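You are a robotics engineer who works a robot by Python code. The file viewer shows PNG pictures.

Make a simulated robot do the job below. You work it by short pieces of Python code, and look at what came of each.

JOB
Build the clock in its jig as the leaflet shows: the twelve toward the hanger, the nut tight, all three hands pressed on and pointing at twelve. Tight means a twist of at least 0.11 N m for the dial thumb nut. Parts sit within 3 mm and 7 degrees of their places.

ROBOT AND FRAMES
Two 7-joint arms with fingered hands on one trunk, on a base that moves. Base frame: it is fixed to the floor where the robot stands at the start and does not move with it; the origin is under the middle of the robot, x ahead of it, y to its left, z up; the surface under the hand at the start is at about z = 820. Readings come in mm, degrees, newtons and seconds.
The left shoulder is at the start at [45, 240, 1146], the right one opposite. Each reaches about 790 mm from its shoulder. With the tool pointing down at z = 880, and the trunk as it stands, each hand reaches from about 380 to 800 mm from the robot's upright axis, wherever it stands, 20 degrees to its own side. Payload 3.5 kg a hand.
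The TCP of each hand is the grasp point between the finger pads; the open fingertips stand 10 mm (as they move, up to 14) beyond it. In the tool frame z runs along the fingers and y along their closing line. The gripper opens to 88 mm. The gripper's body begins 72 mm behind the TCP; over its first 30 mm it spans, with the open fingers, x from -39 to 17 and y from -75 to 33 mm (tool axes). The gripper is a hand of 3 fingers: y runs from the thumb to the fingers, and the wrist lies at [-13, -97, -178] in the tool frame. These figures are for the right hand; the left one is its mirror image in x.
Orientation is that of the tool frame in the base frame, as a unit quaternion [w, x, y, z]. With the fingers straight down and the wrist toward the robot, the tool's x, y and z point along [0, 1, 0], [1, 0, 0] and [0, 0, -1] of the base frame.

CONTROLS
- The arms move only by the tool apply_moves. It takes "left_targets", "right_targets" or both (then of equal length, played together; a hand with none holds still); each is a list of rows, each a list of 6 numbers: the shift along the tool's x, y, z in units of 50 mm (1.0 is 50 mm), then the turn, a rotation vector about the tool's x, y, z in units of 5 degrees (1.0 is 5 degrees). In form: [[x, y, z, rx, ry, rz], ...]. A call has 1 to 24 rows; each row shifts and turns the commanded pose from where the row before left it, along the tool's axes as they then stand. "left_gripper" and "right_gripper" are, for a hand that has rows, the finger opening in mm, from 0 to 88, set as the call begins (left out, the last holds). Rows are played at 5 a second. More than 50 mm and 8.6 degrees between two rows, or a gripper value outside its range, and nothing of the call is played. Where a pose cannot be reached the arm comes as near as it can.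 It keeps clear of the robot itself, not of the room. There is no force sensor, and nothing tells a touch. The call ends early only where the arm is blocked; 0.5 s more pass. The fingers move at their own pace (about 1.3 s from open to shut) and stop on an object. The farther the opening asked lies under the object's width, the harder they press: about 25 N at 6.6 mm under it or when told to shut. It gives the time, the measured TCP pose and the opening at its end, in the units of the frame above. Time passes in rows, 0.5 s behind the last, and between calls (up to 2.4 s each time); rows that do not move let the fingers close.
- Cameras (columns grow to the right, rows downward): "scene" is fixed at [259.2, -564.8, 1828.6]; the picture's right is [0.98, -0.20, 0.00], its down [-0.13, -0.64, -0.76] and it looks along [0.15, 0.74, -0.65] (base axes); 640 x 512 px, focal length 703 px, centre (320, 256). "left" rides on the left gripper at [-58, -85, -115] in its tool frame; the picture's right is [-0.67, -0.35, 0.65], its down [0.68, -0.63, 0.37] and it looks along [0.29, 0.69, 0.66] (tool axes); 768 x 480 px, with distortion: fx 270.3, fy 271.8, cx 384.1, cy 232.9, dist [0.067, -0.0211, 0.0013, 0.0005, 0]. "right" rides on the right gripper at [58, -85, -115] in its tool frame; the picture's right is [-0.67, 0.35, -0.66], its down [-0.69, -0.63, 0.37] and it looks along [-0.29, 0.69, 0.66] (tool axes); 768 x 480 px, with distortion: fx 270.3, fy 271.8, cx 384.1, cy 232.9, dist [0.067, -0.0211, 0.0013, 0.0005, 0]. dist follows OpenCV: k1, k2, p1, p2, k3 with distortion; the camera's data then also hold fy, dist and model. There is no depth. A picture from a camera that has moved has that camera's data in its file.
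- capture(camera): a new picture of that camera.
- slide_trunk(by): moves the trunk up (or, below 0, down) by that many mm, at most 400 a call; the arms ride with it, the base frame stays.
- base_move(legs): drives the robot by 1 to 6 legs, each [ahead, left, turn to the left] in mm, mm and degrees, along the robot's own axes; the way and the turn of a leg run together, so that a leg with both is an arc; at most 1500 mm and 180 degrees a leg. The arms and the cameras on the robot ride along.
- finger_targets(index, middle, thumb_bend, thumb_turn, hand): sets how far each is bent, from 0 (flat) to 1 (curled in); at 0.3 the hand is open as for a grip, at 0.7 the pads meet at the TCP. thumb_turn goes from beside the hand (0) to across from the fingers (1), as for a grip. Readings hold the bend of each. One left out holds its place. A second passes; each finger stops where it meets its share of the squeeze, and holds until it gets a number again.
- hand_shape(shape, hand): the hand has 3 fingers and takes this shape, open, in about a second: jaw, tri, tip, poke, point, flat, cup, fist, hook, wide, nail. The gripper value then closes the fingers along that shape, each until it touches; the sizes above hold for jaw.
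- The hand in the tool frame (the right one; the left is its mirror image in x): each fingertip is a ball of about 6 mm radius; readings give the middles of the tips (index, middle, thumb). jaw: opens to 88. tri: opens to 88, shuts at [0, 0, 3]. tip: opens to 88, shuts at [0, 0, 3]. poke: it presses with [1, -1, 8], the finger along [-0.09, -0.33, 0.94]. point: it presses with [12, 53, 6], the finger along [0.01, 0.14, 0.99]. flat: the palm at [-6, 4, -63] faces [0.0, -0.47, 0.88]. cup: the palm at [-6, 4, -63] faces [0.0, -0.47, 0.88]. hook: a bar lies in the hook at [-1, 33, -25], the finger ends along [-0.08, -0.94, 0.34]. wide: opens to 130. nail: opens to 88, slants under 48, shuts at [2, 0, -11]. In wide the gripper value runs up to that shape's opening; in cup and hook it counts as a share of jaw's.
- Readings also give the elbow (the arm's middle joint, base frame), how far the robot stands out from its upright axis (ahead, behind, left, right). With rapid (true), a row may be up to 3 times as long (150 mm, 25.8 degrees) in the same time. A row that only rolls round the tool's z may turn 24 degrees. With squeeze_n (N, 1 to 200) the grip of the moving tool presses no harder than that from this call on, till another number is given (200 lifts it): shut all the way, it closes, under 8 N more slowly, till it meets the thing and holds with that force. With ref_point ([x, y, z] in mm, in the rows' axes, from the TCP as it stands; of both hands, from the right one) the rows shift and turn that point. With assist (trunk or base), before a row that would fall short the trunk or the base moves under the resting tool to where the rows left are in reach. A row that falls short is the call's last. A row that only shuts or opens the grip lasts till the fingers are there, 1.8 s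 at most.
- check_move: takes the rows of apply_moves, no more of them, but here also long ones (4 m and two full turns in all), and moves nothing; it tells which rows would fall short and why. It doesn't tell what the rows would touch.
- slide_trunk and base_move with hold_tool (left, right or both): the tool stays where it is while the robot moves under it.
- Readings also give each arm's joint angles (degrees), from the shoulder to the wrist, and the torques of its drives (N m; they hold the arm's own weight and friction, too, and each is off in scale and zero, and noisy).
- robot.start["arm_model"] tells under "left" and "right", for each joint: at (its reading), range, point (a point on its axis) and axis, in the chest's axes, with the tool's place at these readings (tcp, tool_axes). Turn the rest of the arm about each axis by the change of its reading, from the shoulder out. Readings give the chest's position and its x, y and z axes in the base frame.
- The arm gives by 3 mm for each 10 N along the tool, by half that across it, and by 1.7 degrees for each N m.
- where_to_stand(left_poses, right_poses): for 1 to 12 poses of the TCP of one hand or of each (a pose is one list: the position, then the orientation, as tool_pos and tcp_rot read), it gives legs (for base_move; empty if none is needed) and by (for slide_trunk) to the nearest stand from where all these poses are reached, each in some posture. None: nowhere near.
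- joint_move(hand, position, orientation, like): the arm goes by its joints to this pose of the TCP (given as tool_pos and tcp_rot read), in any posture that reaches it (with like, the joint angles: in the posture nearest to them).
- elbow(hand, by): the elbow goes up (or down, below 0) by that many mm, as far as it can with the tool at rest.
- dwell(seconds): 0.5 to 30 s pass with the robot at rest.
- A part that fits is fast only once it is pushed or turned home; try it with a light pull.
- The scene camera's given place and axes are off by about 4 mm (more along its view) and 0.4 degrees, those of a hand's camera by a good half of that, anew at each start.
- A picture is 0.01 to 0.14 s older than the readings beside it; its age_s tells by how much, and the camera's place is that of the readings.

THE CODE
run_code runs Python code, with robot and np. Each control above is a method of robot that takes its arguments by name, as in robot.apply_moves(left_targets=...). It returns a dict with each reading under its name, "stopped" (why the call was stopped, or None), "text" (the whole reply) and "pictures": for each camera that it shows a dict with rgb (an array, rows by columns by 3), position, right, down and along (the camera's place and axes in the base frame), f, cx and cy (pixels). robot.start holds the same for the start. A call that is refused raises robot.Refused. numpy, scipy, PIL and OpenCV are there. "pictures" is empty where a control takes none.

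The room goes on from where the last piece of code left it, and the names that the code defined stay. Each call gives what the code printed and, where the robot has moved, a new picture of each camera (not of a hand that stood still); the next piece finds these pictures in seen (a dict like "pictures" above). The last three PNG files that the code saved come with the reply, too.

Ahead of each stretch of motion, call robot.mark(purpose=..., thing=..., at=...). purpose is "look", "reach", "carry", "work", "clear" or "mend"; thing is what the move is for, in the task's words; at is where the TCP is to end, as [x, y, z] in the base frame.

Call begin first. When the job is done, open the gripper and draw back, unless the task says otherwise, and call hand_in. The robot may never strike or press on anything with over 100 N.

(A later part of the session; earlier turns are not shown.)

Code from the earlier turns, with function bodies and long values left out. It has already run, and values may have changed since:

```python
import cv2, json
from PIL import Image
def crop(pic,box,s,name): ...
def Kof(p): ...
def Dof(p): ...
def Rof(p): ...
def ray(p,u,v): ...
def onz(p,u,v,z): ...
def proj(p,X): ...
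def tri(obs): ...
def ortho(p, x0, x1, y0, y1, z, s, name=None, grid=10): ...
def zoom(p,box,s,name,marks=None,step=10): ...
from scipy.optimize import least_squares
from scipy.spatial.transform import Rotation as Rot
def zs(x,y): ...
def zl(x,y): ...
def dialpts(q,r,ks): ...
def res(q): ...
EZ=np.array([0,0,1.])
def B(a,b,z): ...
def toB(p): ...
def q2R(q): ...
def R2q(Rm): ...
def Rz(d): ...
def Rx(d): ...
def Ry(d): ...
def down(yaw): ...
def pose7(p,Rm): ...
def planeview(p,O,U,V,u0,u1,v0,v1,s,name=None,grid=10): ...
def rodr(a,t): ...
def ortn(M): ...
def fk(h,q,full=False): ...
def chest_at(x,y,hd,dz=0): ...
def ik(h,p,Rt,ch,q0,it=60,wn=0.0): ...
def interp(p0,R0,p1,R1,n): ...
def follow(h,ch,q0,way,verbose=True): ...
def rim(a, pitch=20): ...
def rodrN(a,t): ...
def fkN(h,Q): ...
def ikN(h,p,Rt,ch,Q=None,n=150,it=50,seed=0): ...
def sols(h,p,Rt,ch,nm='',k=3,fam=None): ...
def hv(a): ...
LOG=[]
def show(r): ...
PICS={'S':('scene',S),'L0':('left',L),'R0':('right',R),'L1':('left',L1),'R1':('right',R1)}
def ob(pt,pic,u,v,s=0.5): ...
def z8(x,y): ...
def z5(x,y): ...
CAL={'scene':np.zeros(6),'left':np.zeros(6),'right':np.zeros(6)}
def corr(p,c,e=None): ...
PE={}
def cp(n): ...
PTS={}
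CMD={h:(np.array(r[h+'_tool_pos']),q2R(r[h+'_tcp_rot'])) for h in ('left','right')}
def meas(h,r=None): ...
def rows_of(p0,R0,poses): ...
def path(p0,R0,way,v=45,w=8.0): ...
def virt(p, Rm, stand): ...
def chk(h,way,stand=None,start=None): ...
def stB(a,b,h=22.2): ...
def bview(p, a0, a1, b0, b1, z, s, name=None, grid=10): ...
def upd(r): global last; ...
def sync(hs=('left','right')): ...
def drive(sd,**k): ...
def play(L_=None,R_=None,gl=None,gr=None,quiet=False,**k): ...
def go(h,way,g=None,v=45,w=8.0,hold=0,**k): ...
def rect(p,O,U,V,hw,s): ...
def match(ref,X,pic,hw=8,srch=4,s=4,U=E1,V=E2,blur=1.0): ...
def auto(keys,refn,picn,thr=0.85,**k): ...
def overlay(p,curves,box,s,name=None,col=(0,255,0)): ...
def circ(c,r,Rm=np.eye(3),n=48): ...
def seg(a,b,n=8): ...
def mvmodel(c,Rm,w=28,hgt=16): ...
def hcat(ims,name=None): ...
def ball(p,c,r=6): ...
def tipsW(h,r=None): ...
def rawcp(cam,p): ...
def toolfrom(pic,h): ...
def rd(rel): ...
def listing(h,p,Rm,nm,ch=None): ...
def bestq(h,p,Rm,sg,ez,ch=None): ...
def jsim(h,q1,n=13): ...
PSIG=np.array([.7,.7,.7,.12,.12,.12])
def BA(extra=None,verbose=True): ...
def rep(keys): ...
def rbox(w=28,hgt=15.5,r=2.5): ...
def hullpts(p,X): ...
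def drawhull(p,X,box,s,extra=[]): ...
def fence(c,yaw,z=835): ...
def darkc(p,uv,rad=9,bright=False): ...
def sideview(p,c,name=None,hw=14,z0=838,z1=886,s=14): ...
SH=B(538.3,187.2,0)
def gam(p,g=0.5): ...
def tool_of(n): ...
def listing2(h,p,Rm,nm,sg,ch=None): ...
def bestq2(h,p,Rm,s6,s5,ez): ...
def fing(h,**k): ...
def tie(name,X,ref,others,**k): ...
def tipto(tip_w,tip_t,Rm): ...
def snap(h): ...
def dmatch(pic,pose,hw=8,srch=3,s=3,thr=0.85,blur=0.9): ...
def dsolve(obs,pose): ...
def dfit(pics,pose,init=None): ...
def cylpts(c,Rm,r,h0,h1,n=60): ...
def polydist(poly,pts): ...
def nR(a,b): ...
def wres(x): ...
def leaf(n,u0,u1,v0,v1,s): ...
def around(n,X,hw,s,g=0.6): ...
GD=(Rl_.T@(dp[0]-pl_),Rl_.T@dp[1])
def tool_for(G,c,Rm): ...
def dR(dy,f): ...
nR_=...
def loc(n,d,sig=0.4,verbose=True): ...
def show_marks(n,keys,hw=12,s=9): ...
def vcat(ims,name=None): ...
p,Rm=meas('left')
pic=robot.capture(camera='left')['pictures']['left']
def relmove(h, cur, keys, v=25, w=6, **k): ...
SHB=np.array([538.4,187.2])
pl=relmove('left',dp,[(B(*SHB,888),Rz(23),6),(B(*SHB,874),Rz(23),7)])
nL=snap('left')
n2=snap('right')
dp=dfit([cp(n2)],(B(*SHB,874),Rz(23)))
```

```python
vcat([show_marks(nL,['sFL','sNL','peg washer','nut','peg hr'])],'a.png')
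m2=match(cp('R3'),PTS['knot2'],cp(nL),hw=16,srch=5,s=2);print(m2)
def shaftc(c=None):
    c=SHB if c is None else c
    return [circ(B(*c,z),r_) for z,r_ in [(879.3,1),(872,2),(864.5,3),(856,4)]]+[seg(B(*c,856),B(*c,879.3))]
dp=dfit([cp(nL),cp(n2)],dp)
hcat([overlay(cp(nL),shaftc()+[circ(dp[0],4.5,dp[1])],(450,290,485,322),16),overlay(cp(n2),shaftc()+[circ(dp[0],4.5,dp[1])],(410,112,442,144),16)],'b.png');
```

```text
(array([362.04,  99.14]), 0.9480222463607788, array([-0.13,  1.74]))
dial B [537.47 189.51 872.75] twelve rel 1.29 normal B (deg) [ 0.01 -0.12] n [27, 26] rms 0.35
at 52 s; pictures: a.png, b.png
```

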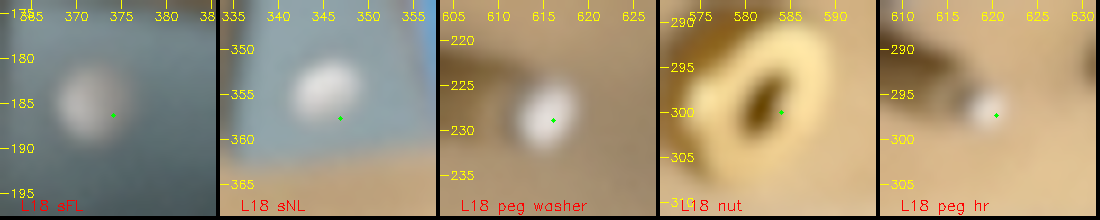

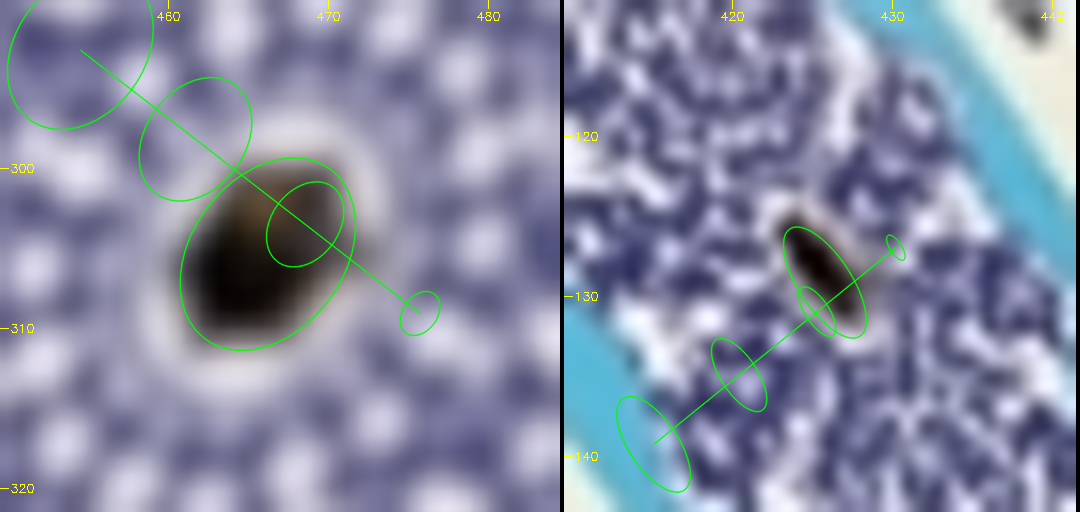

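```python
loc(nL,[('sFL',(371.8,185)),('sNL',(345.4,354.8)),('peg washer',(615.3,228.3)),('nut',(582.4,299)),('peg hr',(619.5,296.5)),('knot2',m2[0])])
dfit([cp(nL)],dp);dp=dfit([cp(nL),cp(n2)],dp)
hcat([overlay(cp(nL),shaftc()+[circ(dp[0],4.5,dp[1])],(450,290,485,322),16),overlay(cp(n2),shaftc()+[circ(dp[0],4.5,dp[1])],(410,112,442,144),16)],'b.png');
```

```text
L18 PE [ 1.98  0.6  -0.7  -0.09 -0.16 -0.02] res [0.34 1.11 0.6  0.29 0.21 0.57]
dial B [537.07 188.1  873.81] twelve rel 1.19 normal B (deg) [ 0.22 -0.2 ] n [27] rms 0.06
dial B [536.9  187.97 873.67] twelve rel 1.24 normal B (deg) [ 0.18 -0.11] n [27, 26] rms 0.14
at 52 s; pictures: b.png
```

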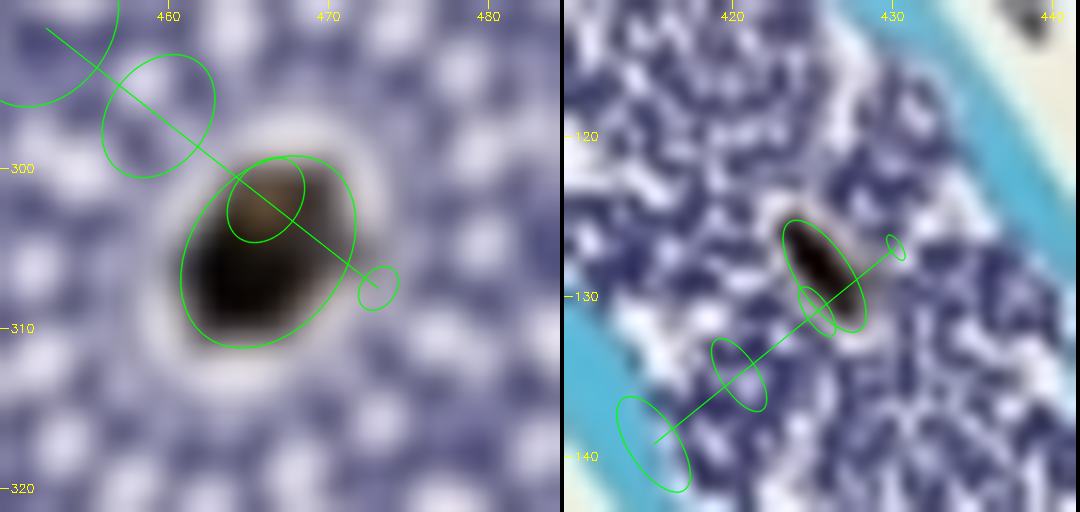

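```python
pl=relmove('left',dp,[(B(*SHB,870),Rz(23),4),(B(*SHB,860.5),Rz(23),5)])
r=play(pl)
nL=snap('left');n2=snap('right');PE[n2]=PE[nR_]
def autoloc(n,ref,keys,hw=5,srch=4,thr=0.7,extra=[],verbose=True):
    d=[]
    for k in keys:
        big=k.startswith('knot');m=match(cp(ref),PTS[k],cp(n),hw=16 if big else hw,srch=srch+1 if big else srch,s=2 if big else 4,blur=1.2 if big else .6)
        if m and m[1]>thr:d.append((k,m[0]))
    if verbose:print([k for k,_ in d])
    loc(n,d+extra,verbose=verbose)
autoloc(nL,'L18',['sFL','sNL','peg washer','nut','peg hr','knot2'])
dp=dfit([cp(nL),cp(n2)],(B(*SHB,860.5),Rz(23)))
hcat([overlay(cp(nL),shaftc()+[circ(dp[0],4.5,dp[1])],(450,290,495,328),14),overlay(cp(n2),shaftc()+[circ(dp[0],4.5,dp[1])],(403,118,441,156),14)],'b.png');
```

```text
t 53.6 chest [27.0, 129.3, 1142.3]
left [423.8 442.9 869.2] B [559.73 249.94 869.2 ] err [-1.2  -0.95 -1.45] rot err [ 0.    0.24 -0.2 ] w 0.1 
   q [57.1, 55.9, -54.1, 83.2, -90.4, 77.7, -123.2] el [100.5, 629.9, 1045.8] tips [[-3.6, 19.5, 3.2], [8.2, 16.4, 3.6], [-5.1, 10.1, -5.7]]
['sFL', 'sNL', 'peg washer', 'nut', 'peg hr', 'knot2']
L19 PE [ 0.03 -0.51 -0.16 -0.01 -0.17 -0.05] res [0.99 0.63 0.12 0.08 0.2  0.24]
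dial B [537.83 188.05 860.47] twelve rel 0.60 normal B (deg) [0.17 0.76] n [26, 24] rms 0.12
at 54 s; pictures: scene, left, b.png
```

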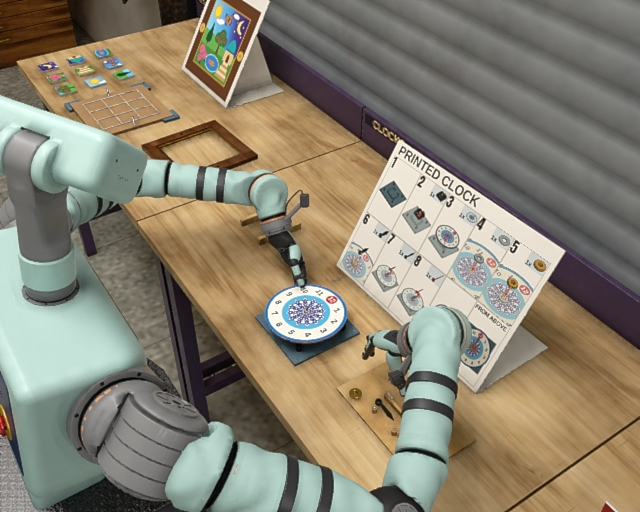

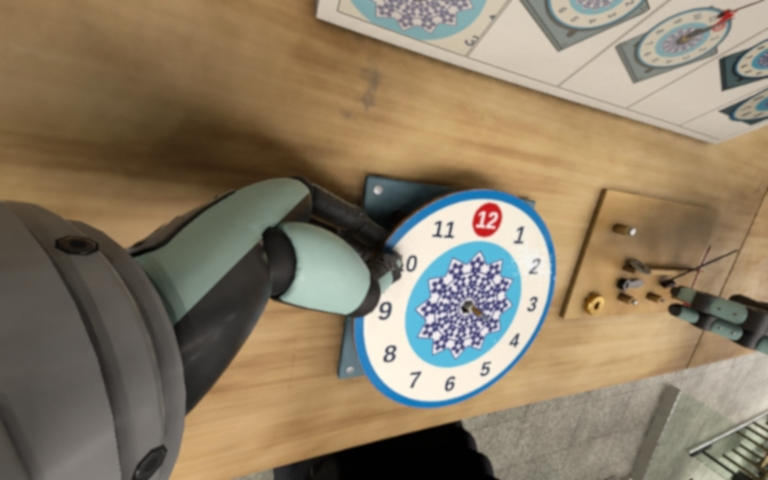

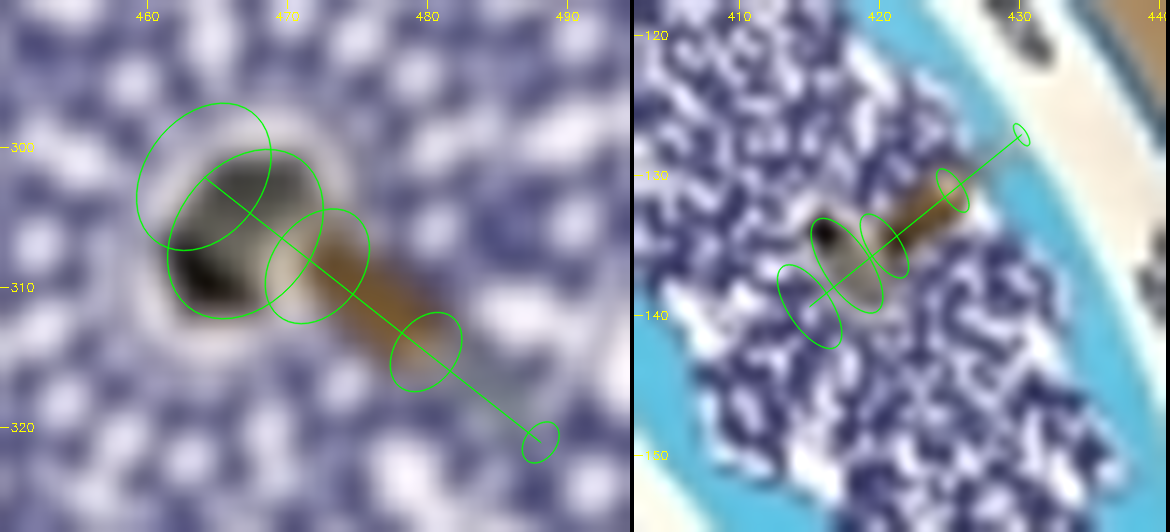

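```python
p,Rm=CMD['left']
r=go('left',[(p+B(0.6,-1.0,-0.5),Rm),(p+B(0.7,-1.1,-6),Rm,2)])
nL=snap('left');n2=snap('right');PE[n2]=PE[nR_]
autoloc(nL,'L18',['sFL','sNL','peg washer','nut','peg hr','knot2'])
dp=dfit([cp(nL),cp(n2)],(B(*SHB,855.5),Rz(23)))
hcat([overlay(cp(nL),shaftc()+[circ(dp[0],4.5,dp[1])],(450,290,505,335),12),overlay(cp(n2),shaftc()+[circ(dp[0],4.5,dp[1])],(400,118,441,156),14)],'b.png');
```

```text
t 54.8 chest [27.0, 129.3, 1142.3]
left [424.7 442.2 863.4] B [560.3  248.95 863.4 ] err [-1.37 -0.89 -1.25] rot err [-0.    0.08 -0.22] w 0.1 
   q [56.8, 55.2, -54.4, 82.4, -90.5, 77.3, -123.7] el [100.2, 629.5, 1045.3] tips [[-3.6, 19.5, 3.2], [8.2, 16.4, 3.6], [-5.1, 10.1, -5.7]]
['sFL', 'sNL', 'peg washer', 'nut', 'peg hr', 'knot2']
L20 PE [ 0.88 -0.04  0.43 -0.05 -0.14  0.05] res [1.09 0.45 0.32 0.21 0.45 0.39]
dial B [538.36 187.19 853.72] twelve rel 0.60 normal B (deg) [0.17 0.22] n [26, 23] rms 0.11
at 55 s; pictures: scene, left, b.png
```

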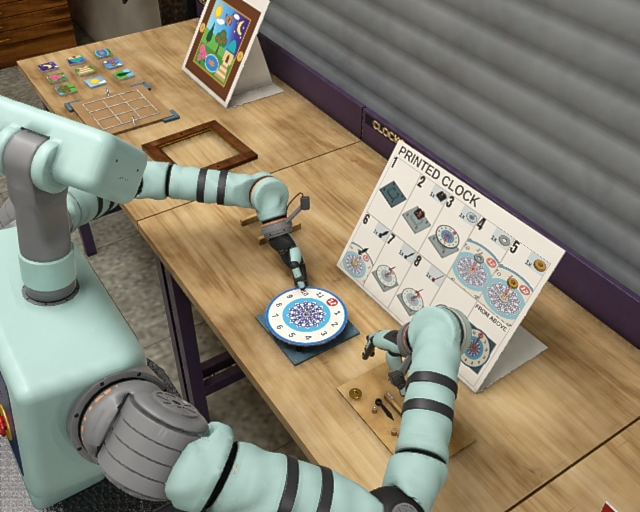

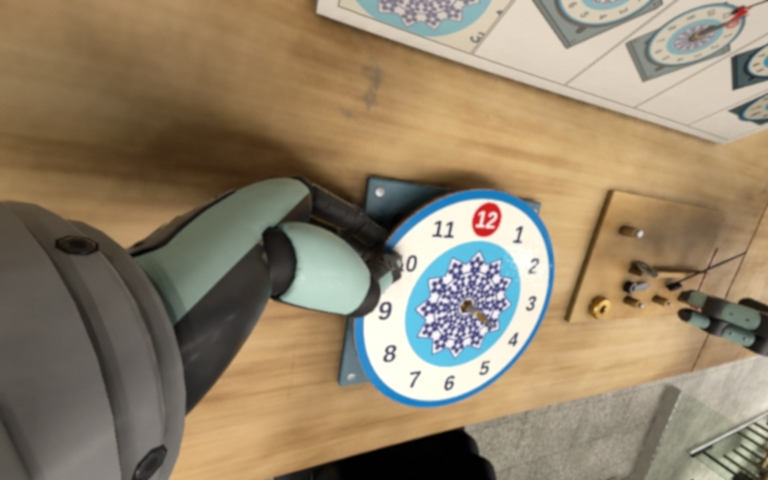

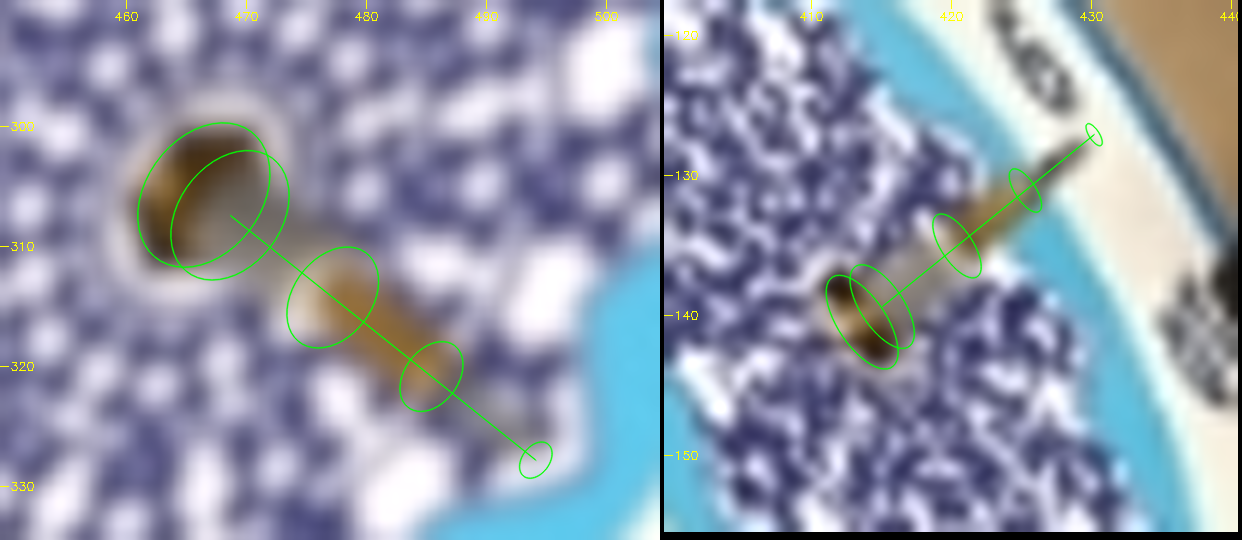

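```python
out=hv(22+67);ax=np.cross(EZ,-out)   # turning about ax tips the far side down
Rt=Rot.from_rotvec(np.radians(1.8)*ax).as_matrix();print((Rt@(-out))[2])
pl=relmove('left',dp,[(dp[0]+[0,0,-4.4],Rt@dp[1],2.2)])
r=play(pl,quiet=True)
robot.mark(purpose='clear',thing='dial',at=list(CMD['left'][0]+45*out+[0,0,20]))
r=fing('left',thumb_bend=0.6)
n2=snap('right');PE[n2]=PE[nR_];dp=dfit([cp(n2)],(B(*SHB,848.5),Rz(22.6)))
p,Rm=CMD['left']
r=go('left',[(p+6*out,Rm,3),(p+24*out,Rm,6),(p+45*out+[0,0,12],Rm,12)])
nL=snap('left');n2=snap('right');PE[n2]=PE[nR_];dp=dfit([cp(n2)],(B(*SHB,846.5),Rz(22.6)));dfit([cp(nL)],dp)
hcat([around(nL,dp[0],40,7,1),around(n2,dp[0],30,9,1)],'a.png');
```

```text
-0.03141075907812829
56.9 [0.56, 0.61, 0.6, 1.0] [[-3.6, 19.5, 3.2], [10.1, 16.2, 2.5], [-2.6, -13.1, 0.7]] 18.1 fingers
dial B [538.13 184.95 851.49] twelve rel 0.25 normal B (deg) [ 0.02 -2.83] n [23] rms 0.07
t 58.9 chest [25.7, 127.8, 1142.7]
left [426.  486.1 873.7] B [578.09 289.11 873.7 ] err [-0.85 -1.61 -0.63] rot err [-0.06  0.06 -0.26] w 22.6 
   q [59.1, 57.7, -54.9, 76.6, -89.1, 82.2, -131.3] el [101.6, 630.5, 1062.4] tips [[-3.6, 19.5, 3.2], [9.8, 17.1, 4.4], [-0.5, -16.4, 2.6]]
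dial B [537.72 184.54 849.21] twelve rel 0.63 normal B (deg) [ 0.05 -0.06] n [25] rms 0.07
dial B [537.42 186.52 847.54] twelve rel 0.41 normal B (deg) [-0.04 -0.1 ] n [27] rms 0.08
at 59 s; pictures: scene, left, a.png
```

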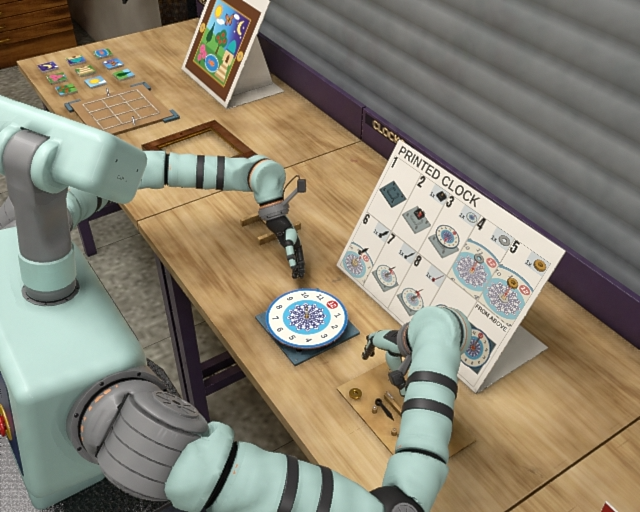

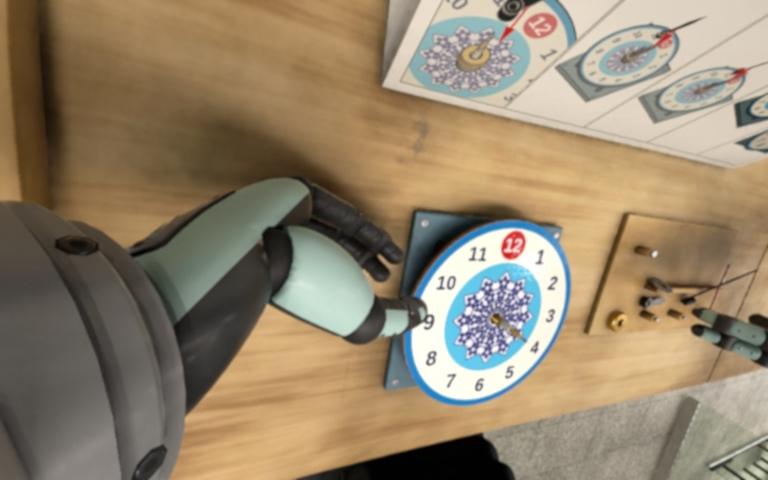

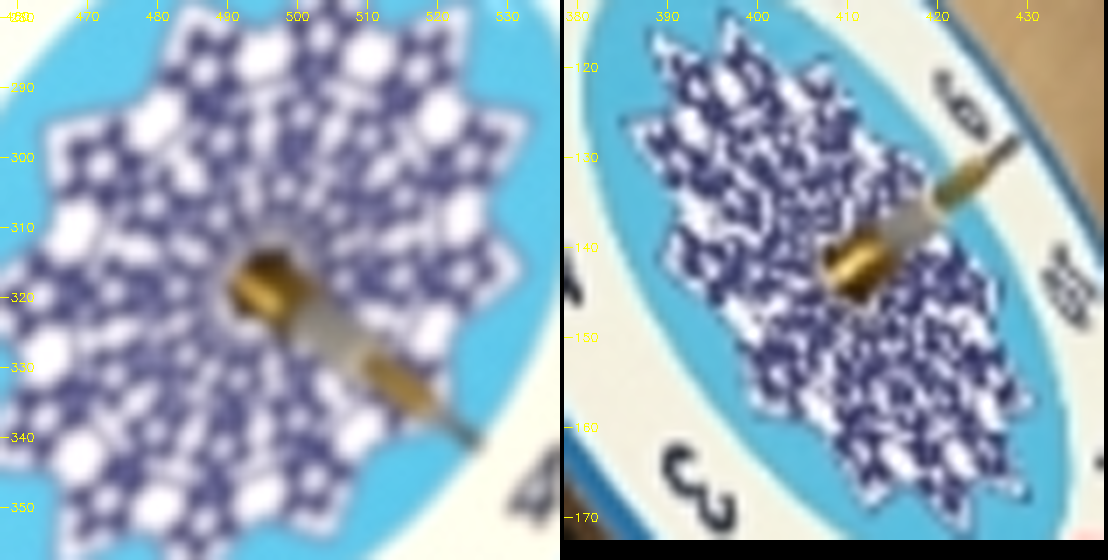

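```python
robot.mark(purpose='reach',thing='washer',at=list(B(545,-25,850)))
r=robot.hand_shape(shape='nail',hand='right');upd(r);print(r['right_fingertips'],r['right_bend'])
sync(['right'])
r=go('right',[(B(545,-26,866),rd(90),6)],g=32,squeeze_n=5)
n2=snap('right');l_=robot.capture(camera='left')['pictures']['left'];print(r['right_bend'])
p=cp(n2);overlay(p,[ball(p,c) for c in tipsW('right')],(270,200,450,370),6,'a.png')
pr_,Rr_=meas('right');lp=rawcp('left',l_);uv=proj(lp,pr_)[0];print(uv)
overlay(lp,[ball(lp,c) for c in tipsW('right')],(int(uv[0]-60),int(uv[1]-50),min(768,int(uv[0]+80)),int(uv[1]+50)),7,'b.png');
```

```text
[[1.1, 48.8, 1.9], [-7.0, -1.4, -36.5], [0.2, -49.9, 0.5]] [0.3, 0.91, 0.33, 0.97]
t 61.5 chest [26.1, 128.6, 1141.6]
right [514.7 182.1 867.1] B [545.35 -25.87 867.1 ] err [0.28 0.25 1.1 ] rot err [ 0.18  0.27 -0.3 ] w 32.3 
   q [50.3, 45.9, -35.2, 94.9, 114.9, -90.9, -19.9] el [420.9, -151.8, 999.3] tips [[1.0, 20.8, -10.3], [-7.1, -2.9, -39.6], [0.6, -23.1, -10.7]]
[0.66, 0.93, 0.44, 1.0]
[684.25 313.34]
at 62 s; pictures: scene, right, a.png, b.png
```

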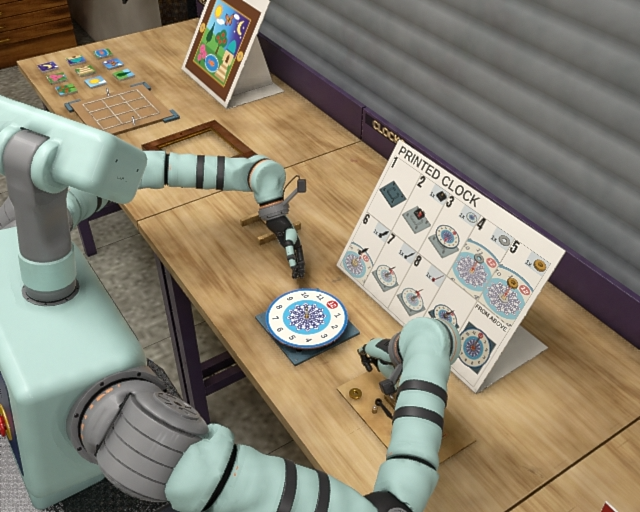

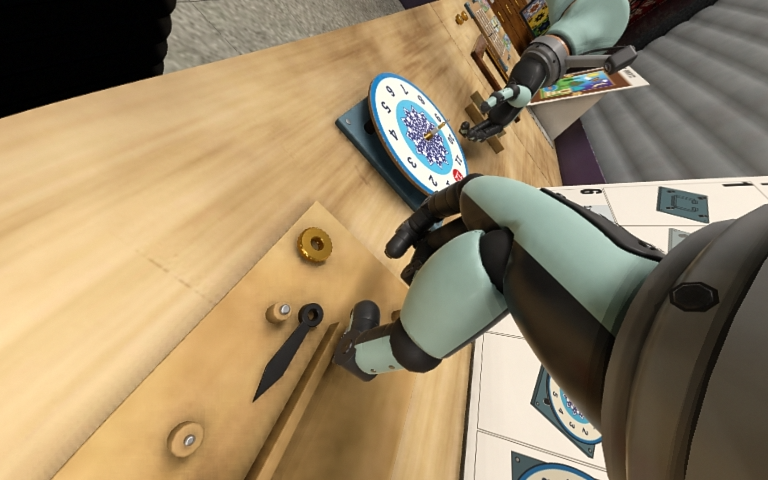

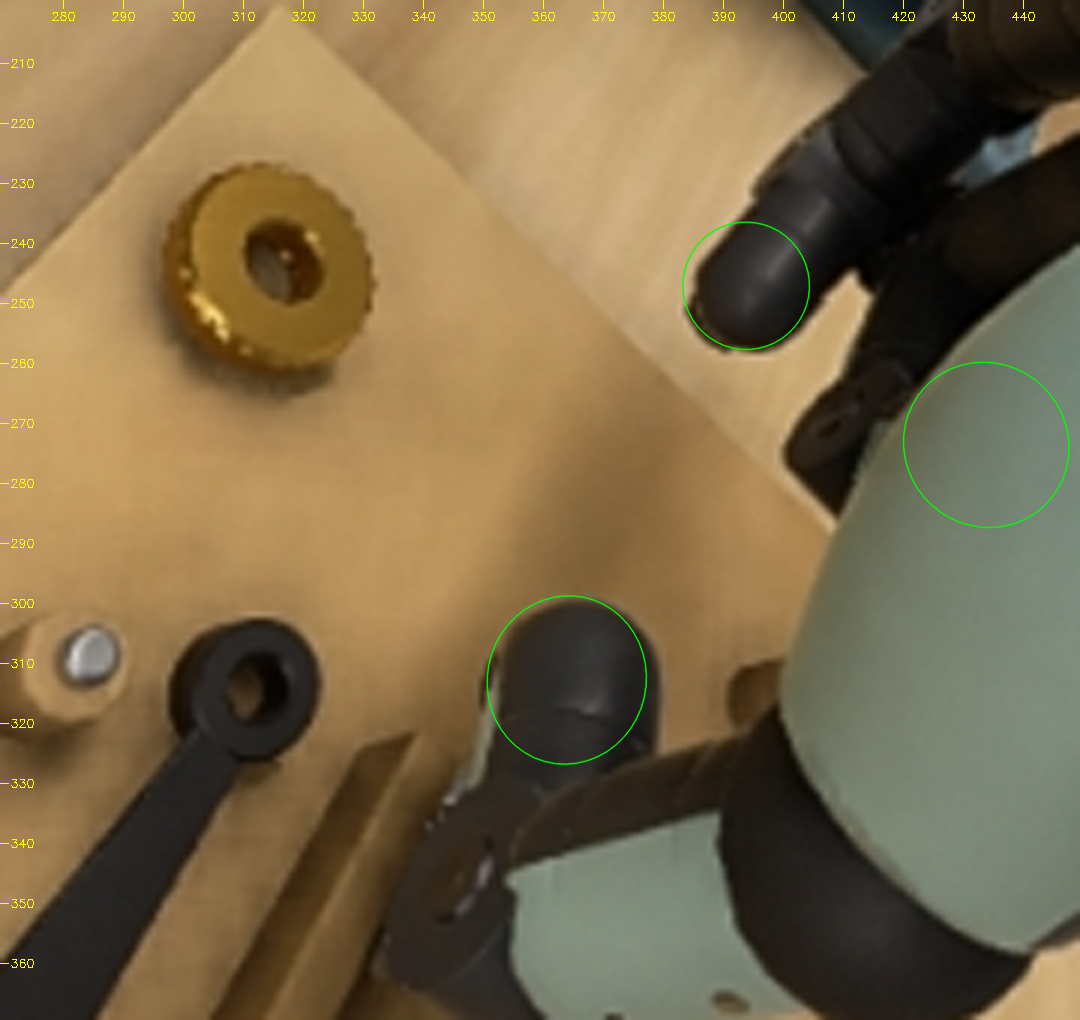

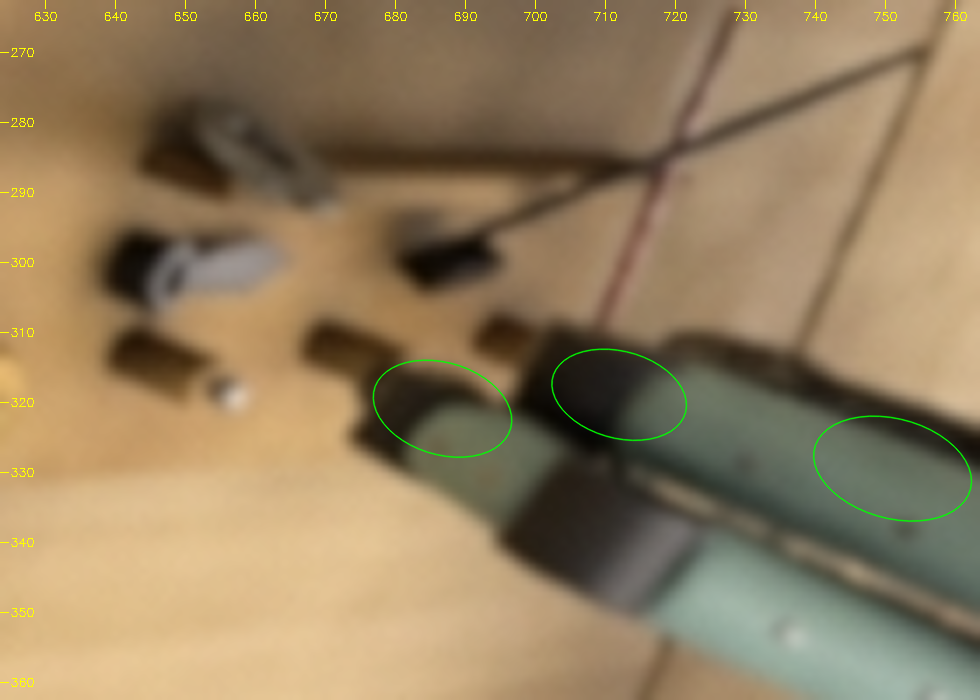

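```python
robot.mark(purpose='work',thing='washer',at=list(B(567,-24.4,833.5)))
r=go('right',[(B(545,-24.4,833.3),rd(90),9),(B(567,-24.4,833.3),rd(90),3.2),(B(577,-40,852),rd(90),8)])
n2=snap('right');l_=robot.capture(camera='left')['pictures']['left']
p=cp(n2);overlay(p,[ball(p,c) for c in tipsW('right')],(250,200,450,370),6,'a.png');
```

```text
t 64.9 chest [26.2, 128.6, 1141.6]
right [547.9 180.2 853. ] B [575.37 -40.18 853.  ] err [-1.44 -0.78  1.  ] rot err [ 0.2   0.16 -0.3 ] w 32.3 
   q [52.4, 43.5, -35.0, 84.7, 116.1, -92.0, -26.9] el [424.8, -133.9, 1001.5] tips [[0.9, 22.3, -11.5], [-7.1, -2.9, -39.6], [0.6, -23.1, -10.7]]
at 65 s; pictures: scene, right, a.png
```

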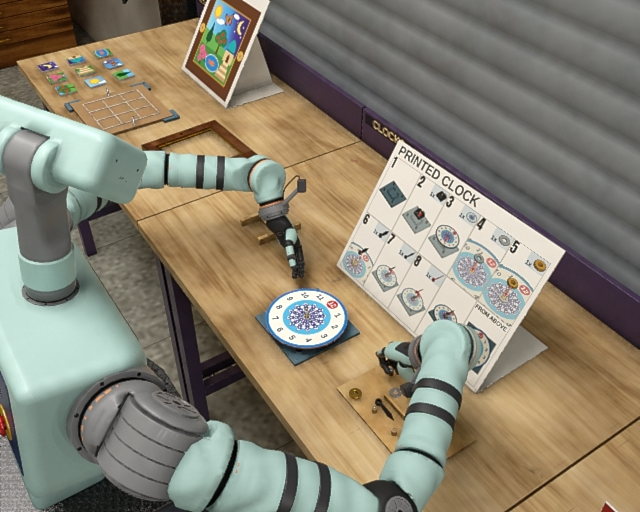

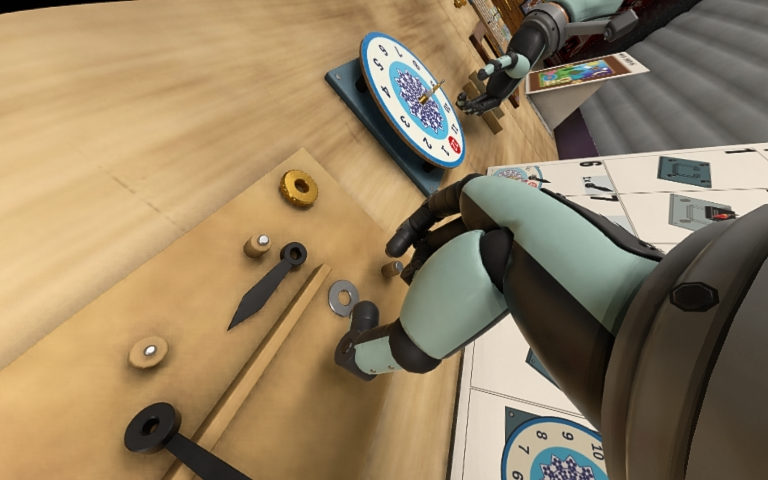

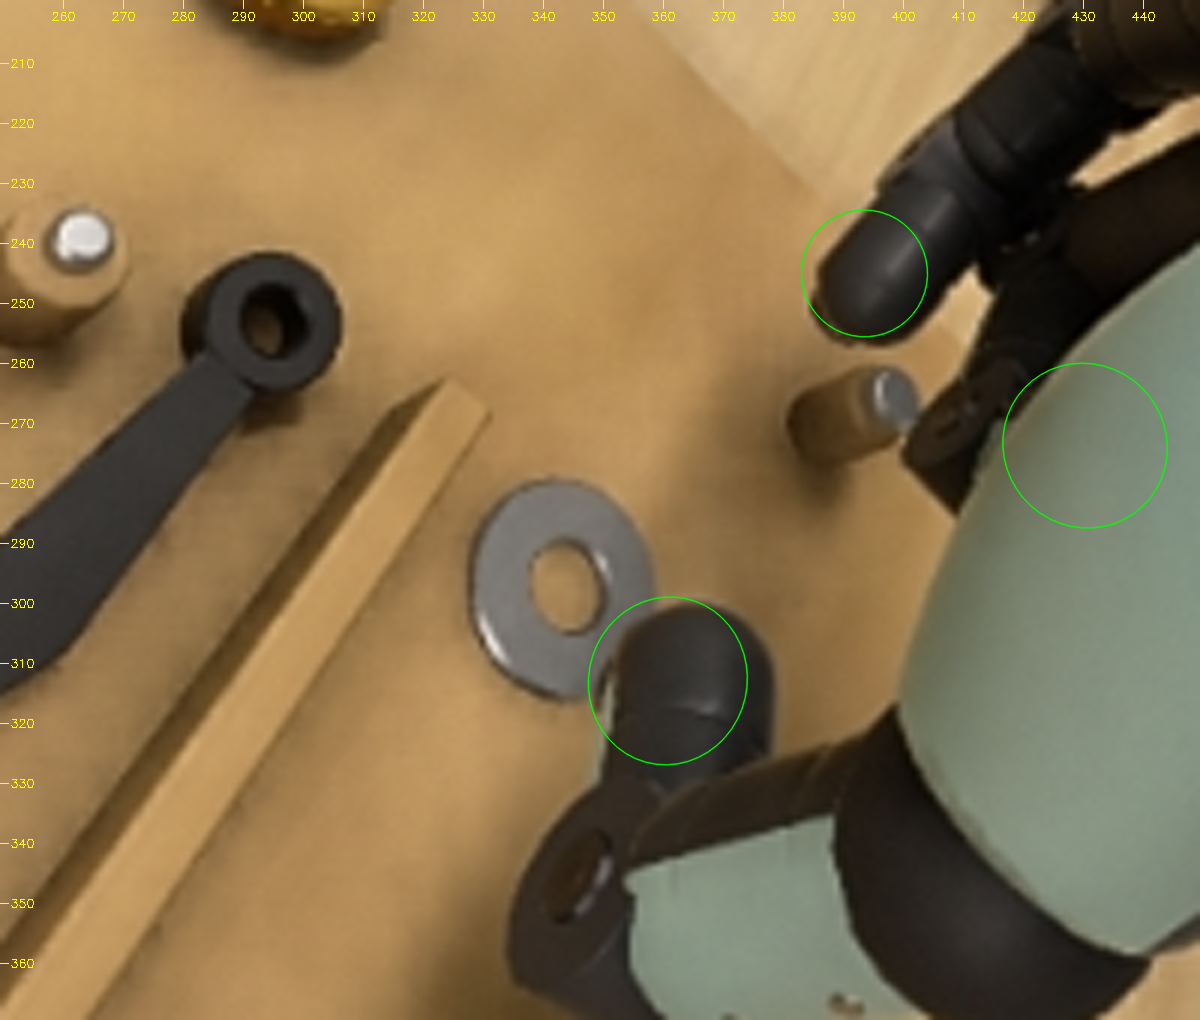

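```python
MR={'right':Rot.from_rotvec(np.radians([41.65,-46.78,-130.82])).as_matrix(),'left':Rot.from_rotvec(np.radians([41.72,46.88,130.85])).as_matrix()}
MP={'right':np.array([58.3,-85.1,-115.2]),'left':np.array([-58.5,-84.8,-114.6])}
def toolpose(n):
    h,p=PICS[n];q=corr(p,PE.get(n,np.zeros(6)));Rt=Rof(q).T@MR[h];return q['position']-Rt@MP[h],Rt
def tcam(n):
    h,p=PICS[n];q=dict(p);q['position']=MP[h];q['right'],q['down'],q['along']=MR[h];return corr(q,CAL[h])
loc(n2,[('peg hr',(263.3,238.8)),('peg washer',(398.8,266)),('hr hub',(295,252.6)),('hr tip',(227.5,329.7)),('peg min',(150,350.5))])
W=onz(cp(n2),344.2,297.3,825.4);print(toB(W),toB(toolpose(n2)[0]),toB(meas('right')[0]))
tc=tcam(n2)
a=overlay(cp(n2),[circ(W,10.5),circ(W,4.4),circ(W-[0,0,1.7],10.5)],(320,270,380,330),12)
b=overlay(tc,[ball(tc,np.array(t)) for t in [[1,21.5,-10.8],[0.6,-23.1,-10.7]]],(340,230,415,335),7)
hcat([a,b],'a.png');
```

```text
R16 PE [-0.07  0.16  0.69 -0.01 -0.03 -0.01] res [0.27 0.56 0.54 1.26 0.37]
[579.86 -40.43 825.4 ] [576.91 -39.87 852.81] [575.37 -40.18 853.  ]
at 65 s; pictures: a.png
```

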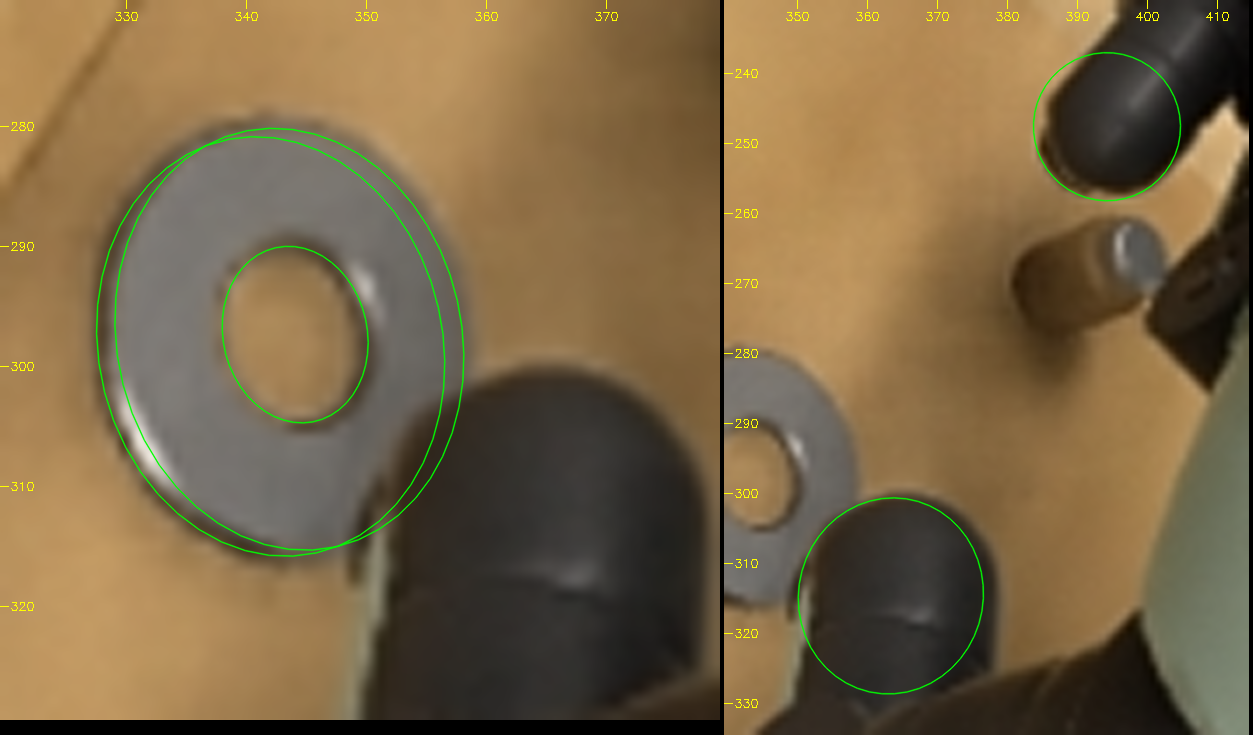

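```python
robot.mark(purpose='reach',thing='washer',at=list(B(580.5,-39.6,818)))
p,Rm=CMD['right']
r=go('right',[(p+B(3.6,0.3,-24),Rm,8),(p+B(3.6,0.3,-34.3),Rm,3.5)])
n2=snap('right');print(r['right_joint torques'],LOG[-2]['right_joint torques'])
zoom(cp(n2),(330,220,430,340),9,'a.png');
print(toB(toolpose(n2)[0]))
```

```text
t 66.6 chest [24.8, 127.2, 1142.7]
right [553.1 182.9 820.1] B [581.21 -39.64 820.1 ] err [0.54 0.28 2.4 ] rot err [ 0.2   0.16 -0.3 ] w 32.8 
   q [50.0, 39.8, -34.2, 80.2, 112.5, -90.9, -31.6] el [413.6, -123.9, 982.5] tips [[0.9, 22.3, -11.5], [-7.1, -2.9, -39.6], [0.6, -23.1, -10.7]]
[9.94, 3.64, 4.62, 1.13, 0.15, -0.39, 0.09] [12.9, 5.23, 7.02, 1.95, 0.34, 0.15, 0.09]
[580.46 -39.12 821.6 ]
at 67 s; pictures: scene, right, a.png
```

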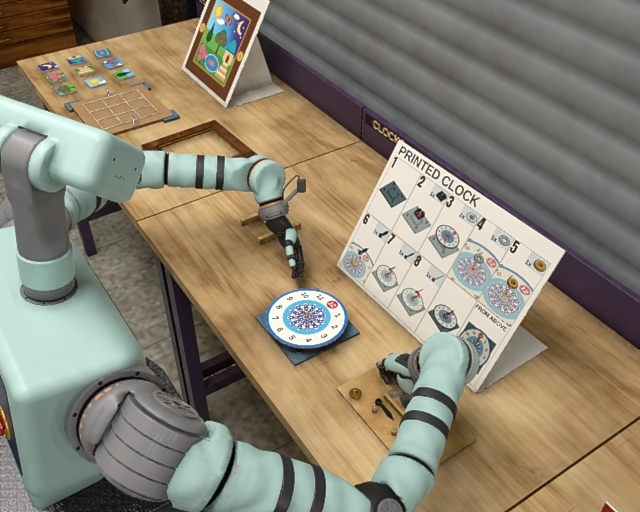

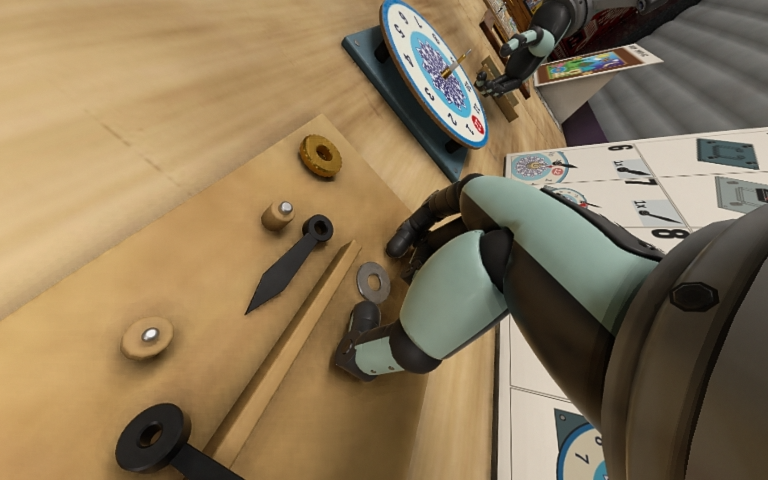

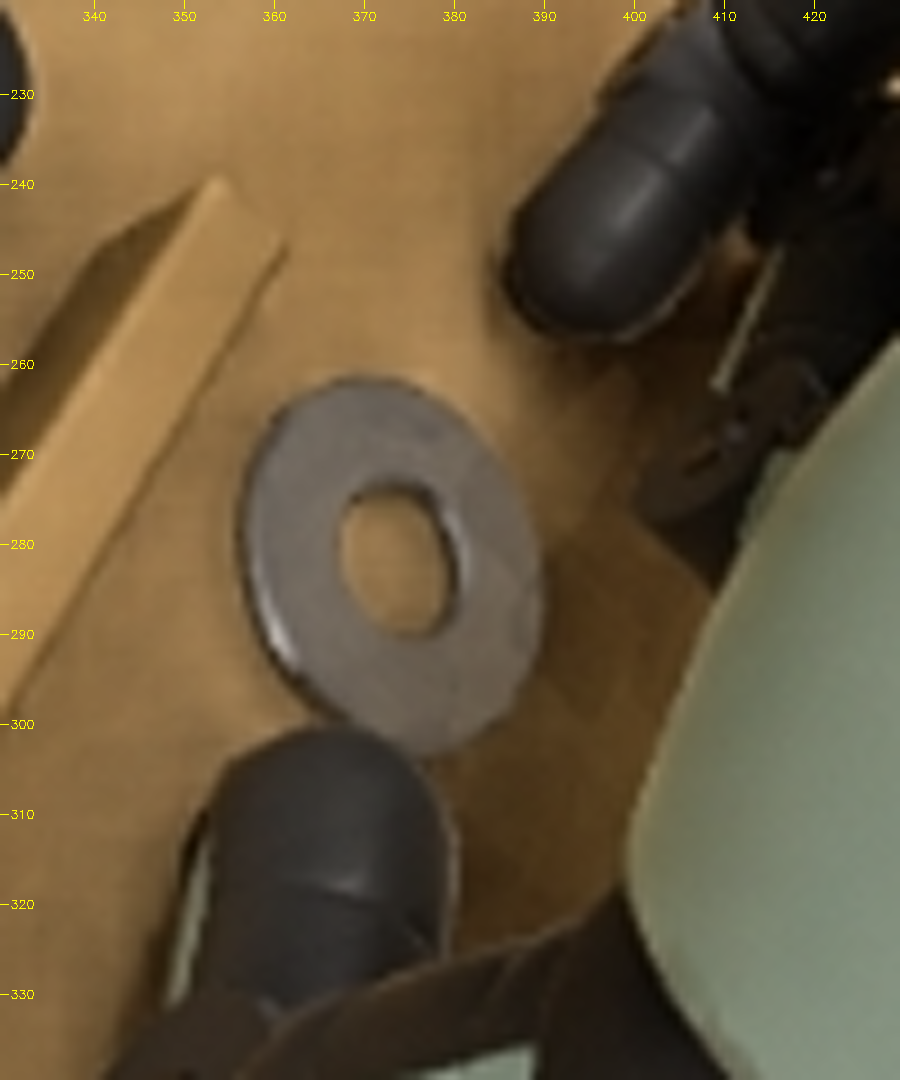

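```python
p,Rm=CMD['right']
r=play(None,[(p,Rm)],gr=0,squeeze_n=5)
na=snap('right')
robot.mark(purpose='carry',thing='washer',at=list(B(538.4,187.2,850)))
r=go('right',[(p+[0,0,32],Rm,8)])
nb=snap('right')
hcat([zoom(cp(n),(340,230,430,330),7,None) for n in (na,nb)],'a.png');
```

```text
t 67.3 chest [24.7, 127.6, 1142.5]
right [552.6 183.4 821. ] B [580.93 -38.99 821.  ] err [0.04 0.78 3.3 ] rot err [ 0.32  0.18 -0.3 ] w 25.6 
   q [50.0, 39.7, -34.2, 80.0, 112.5, -90.8, -31.7] el [413.6, -123.9, 982.5] tips [[1.3, 17.3, -11.0], [-7.1, -2.9, -39.6], [2.4, -18.1, -12.0]]
t 68.6 chest [25.9, 128.0, 1142.9]
right [551.3 182.8 850.4] B [579.5  -39.05 850.4 ] err [-1.26  0.18  0.7 ] rot err [ 0.2   0.16 -0.3 ] w 14.4 
   q [52.0, 42.1, -34.2, 83.3, 115.3, -92.7, -27.6] el [424.5, -132.0, 995.8] tips [[1.5, 12.9, -10.2], [-7.2, -2.6, -45.5], [1.3, -15.5, -10.0]]
at 69 s; pictures: scene, right, a.png
```

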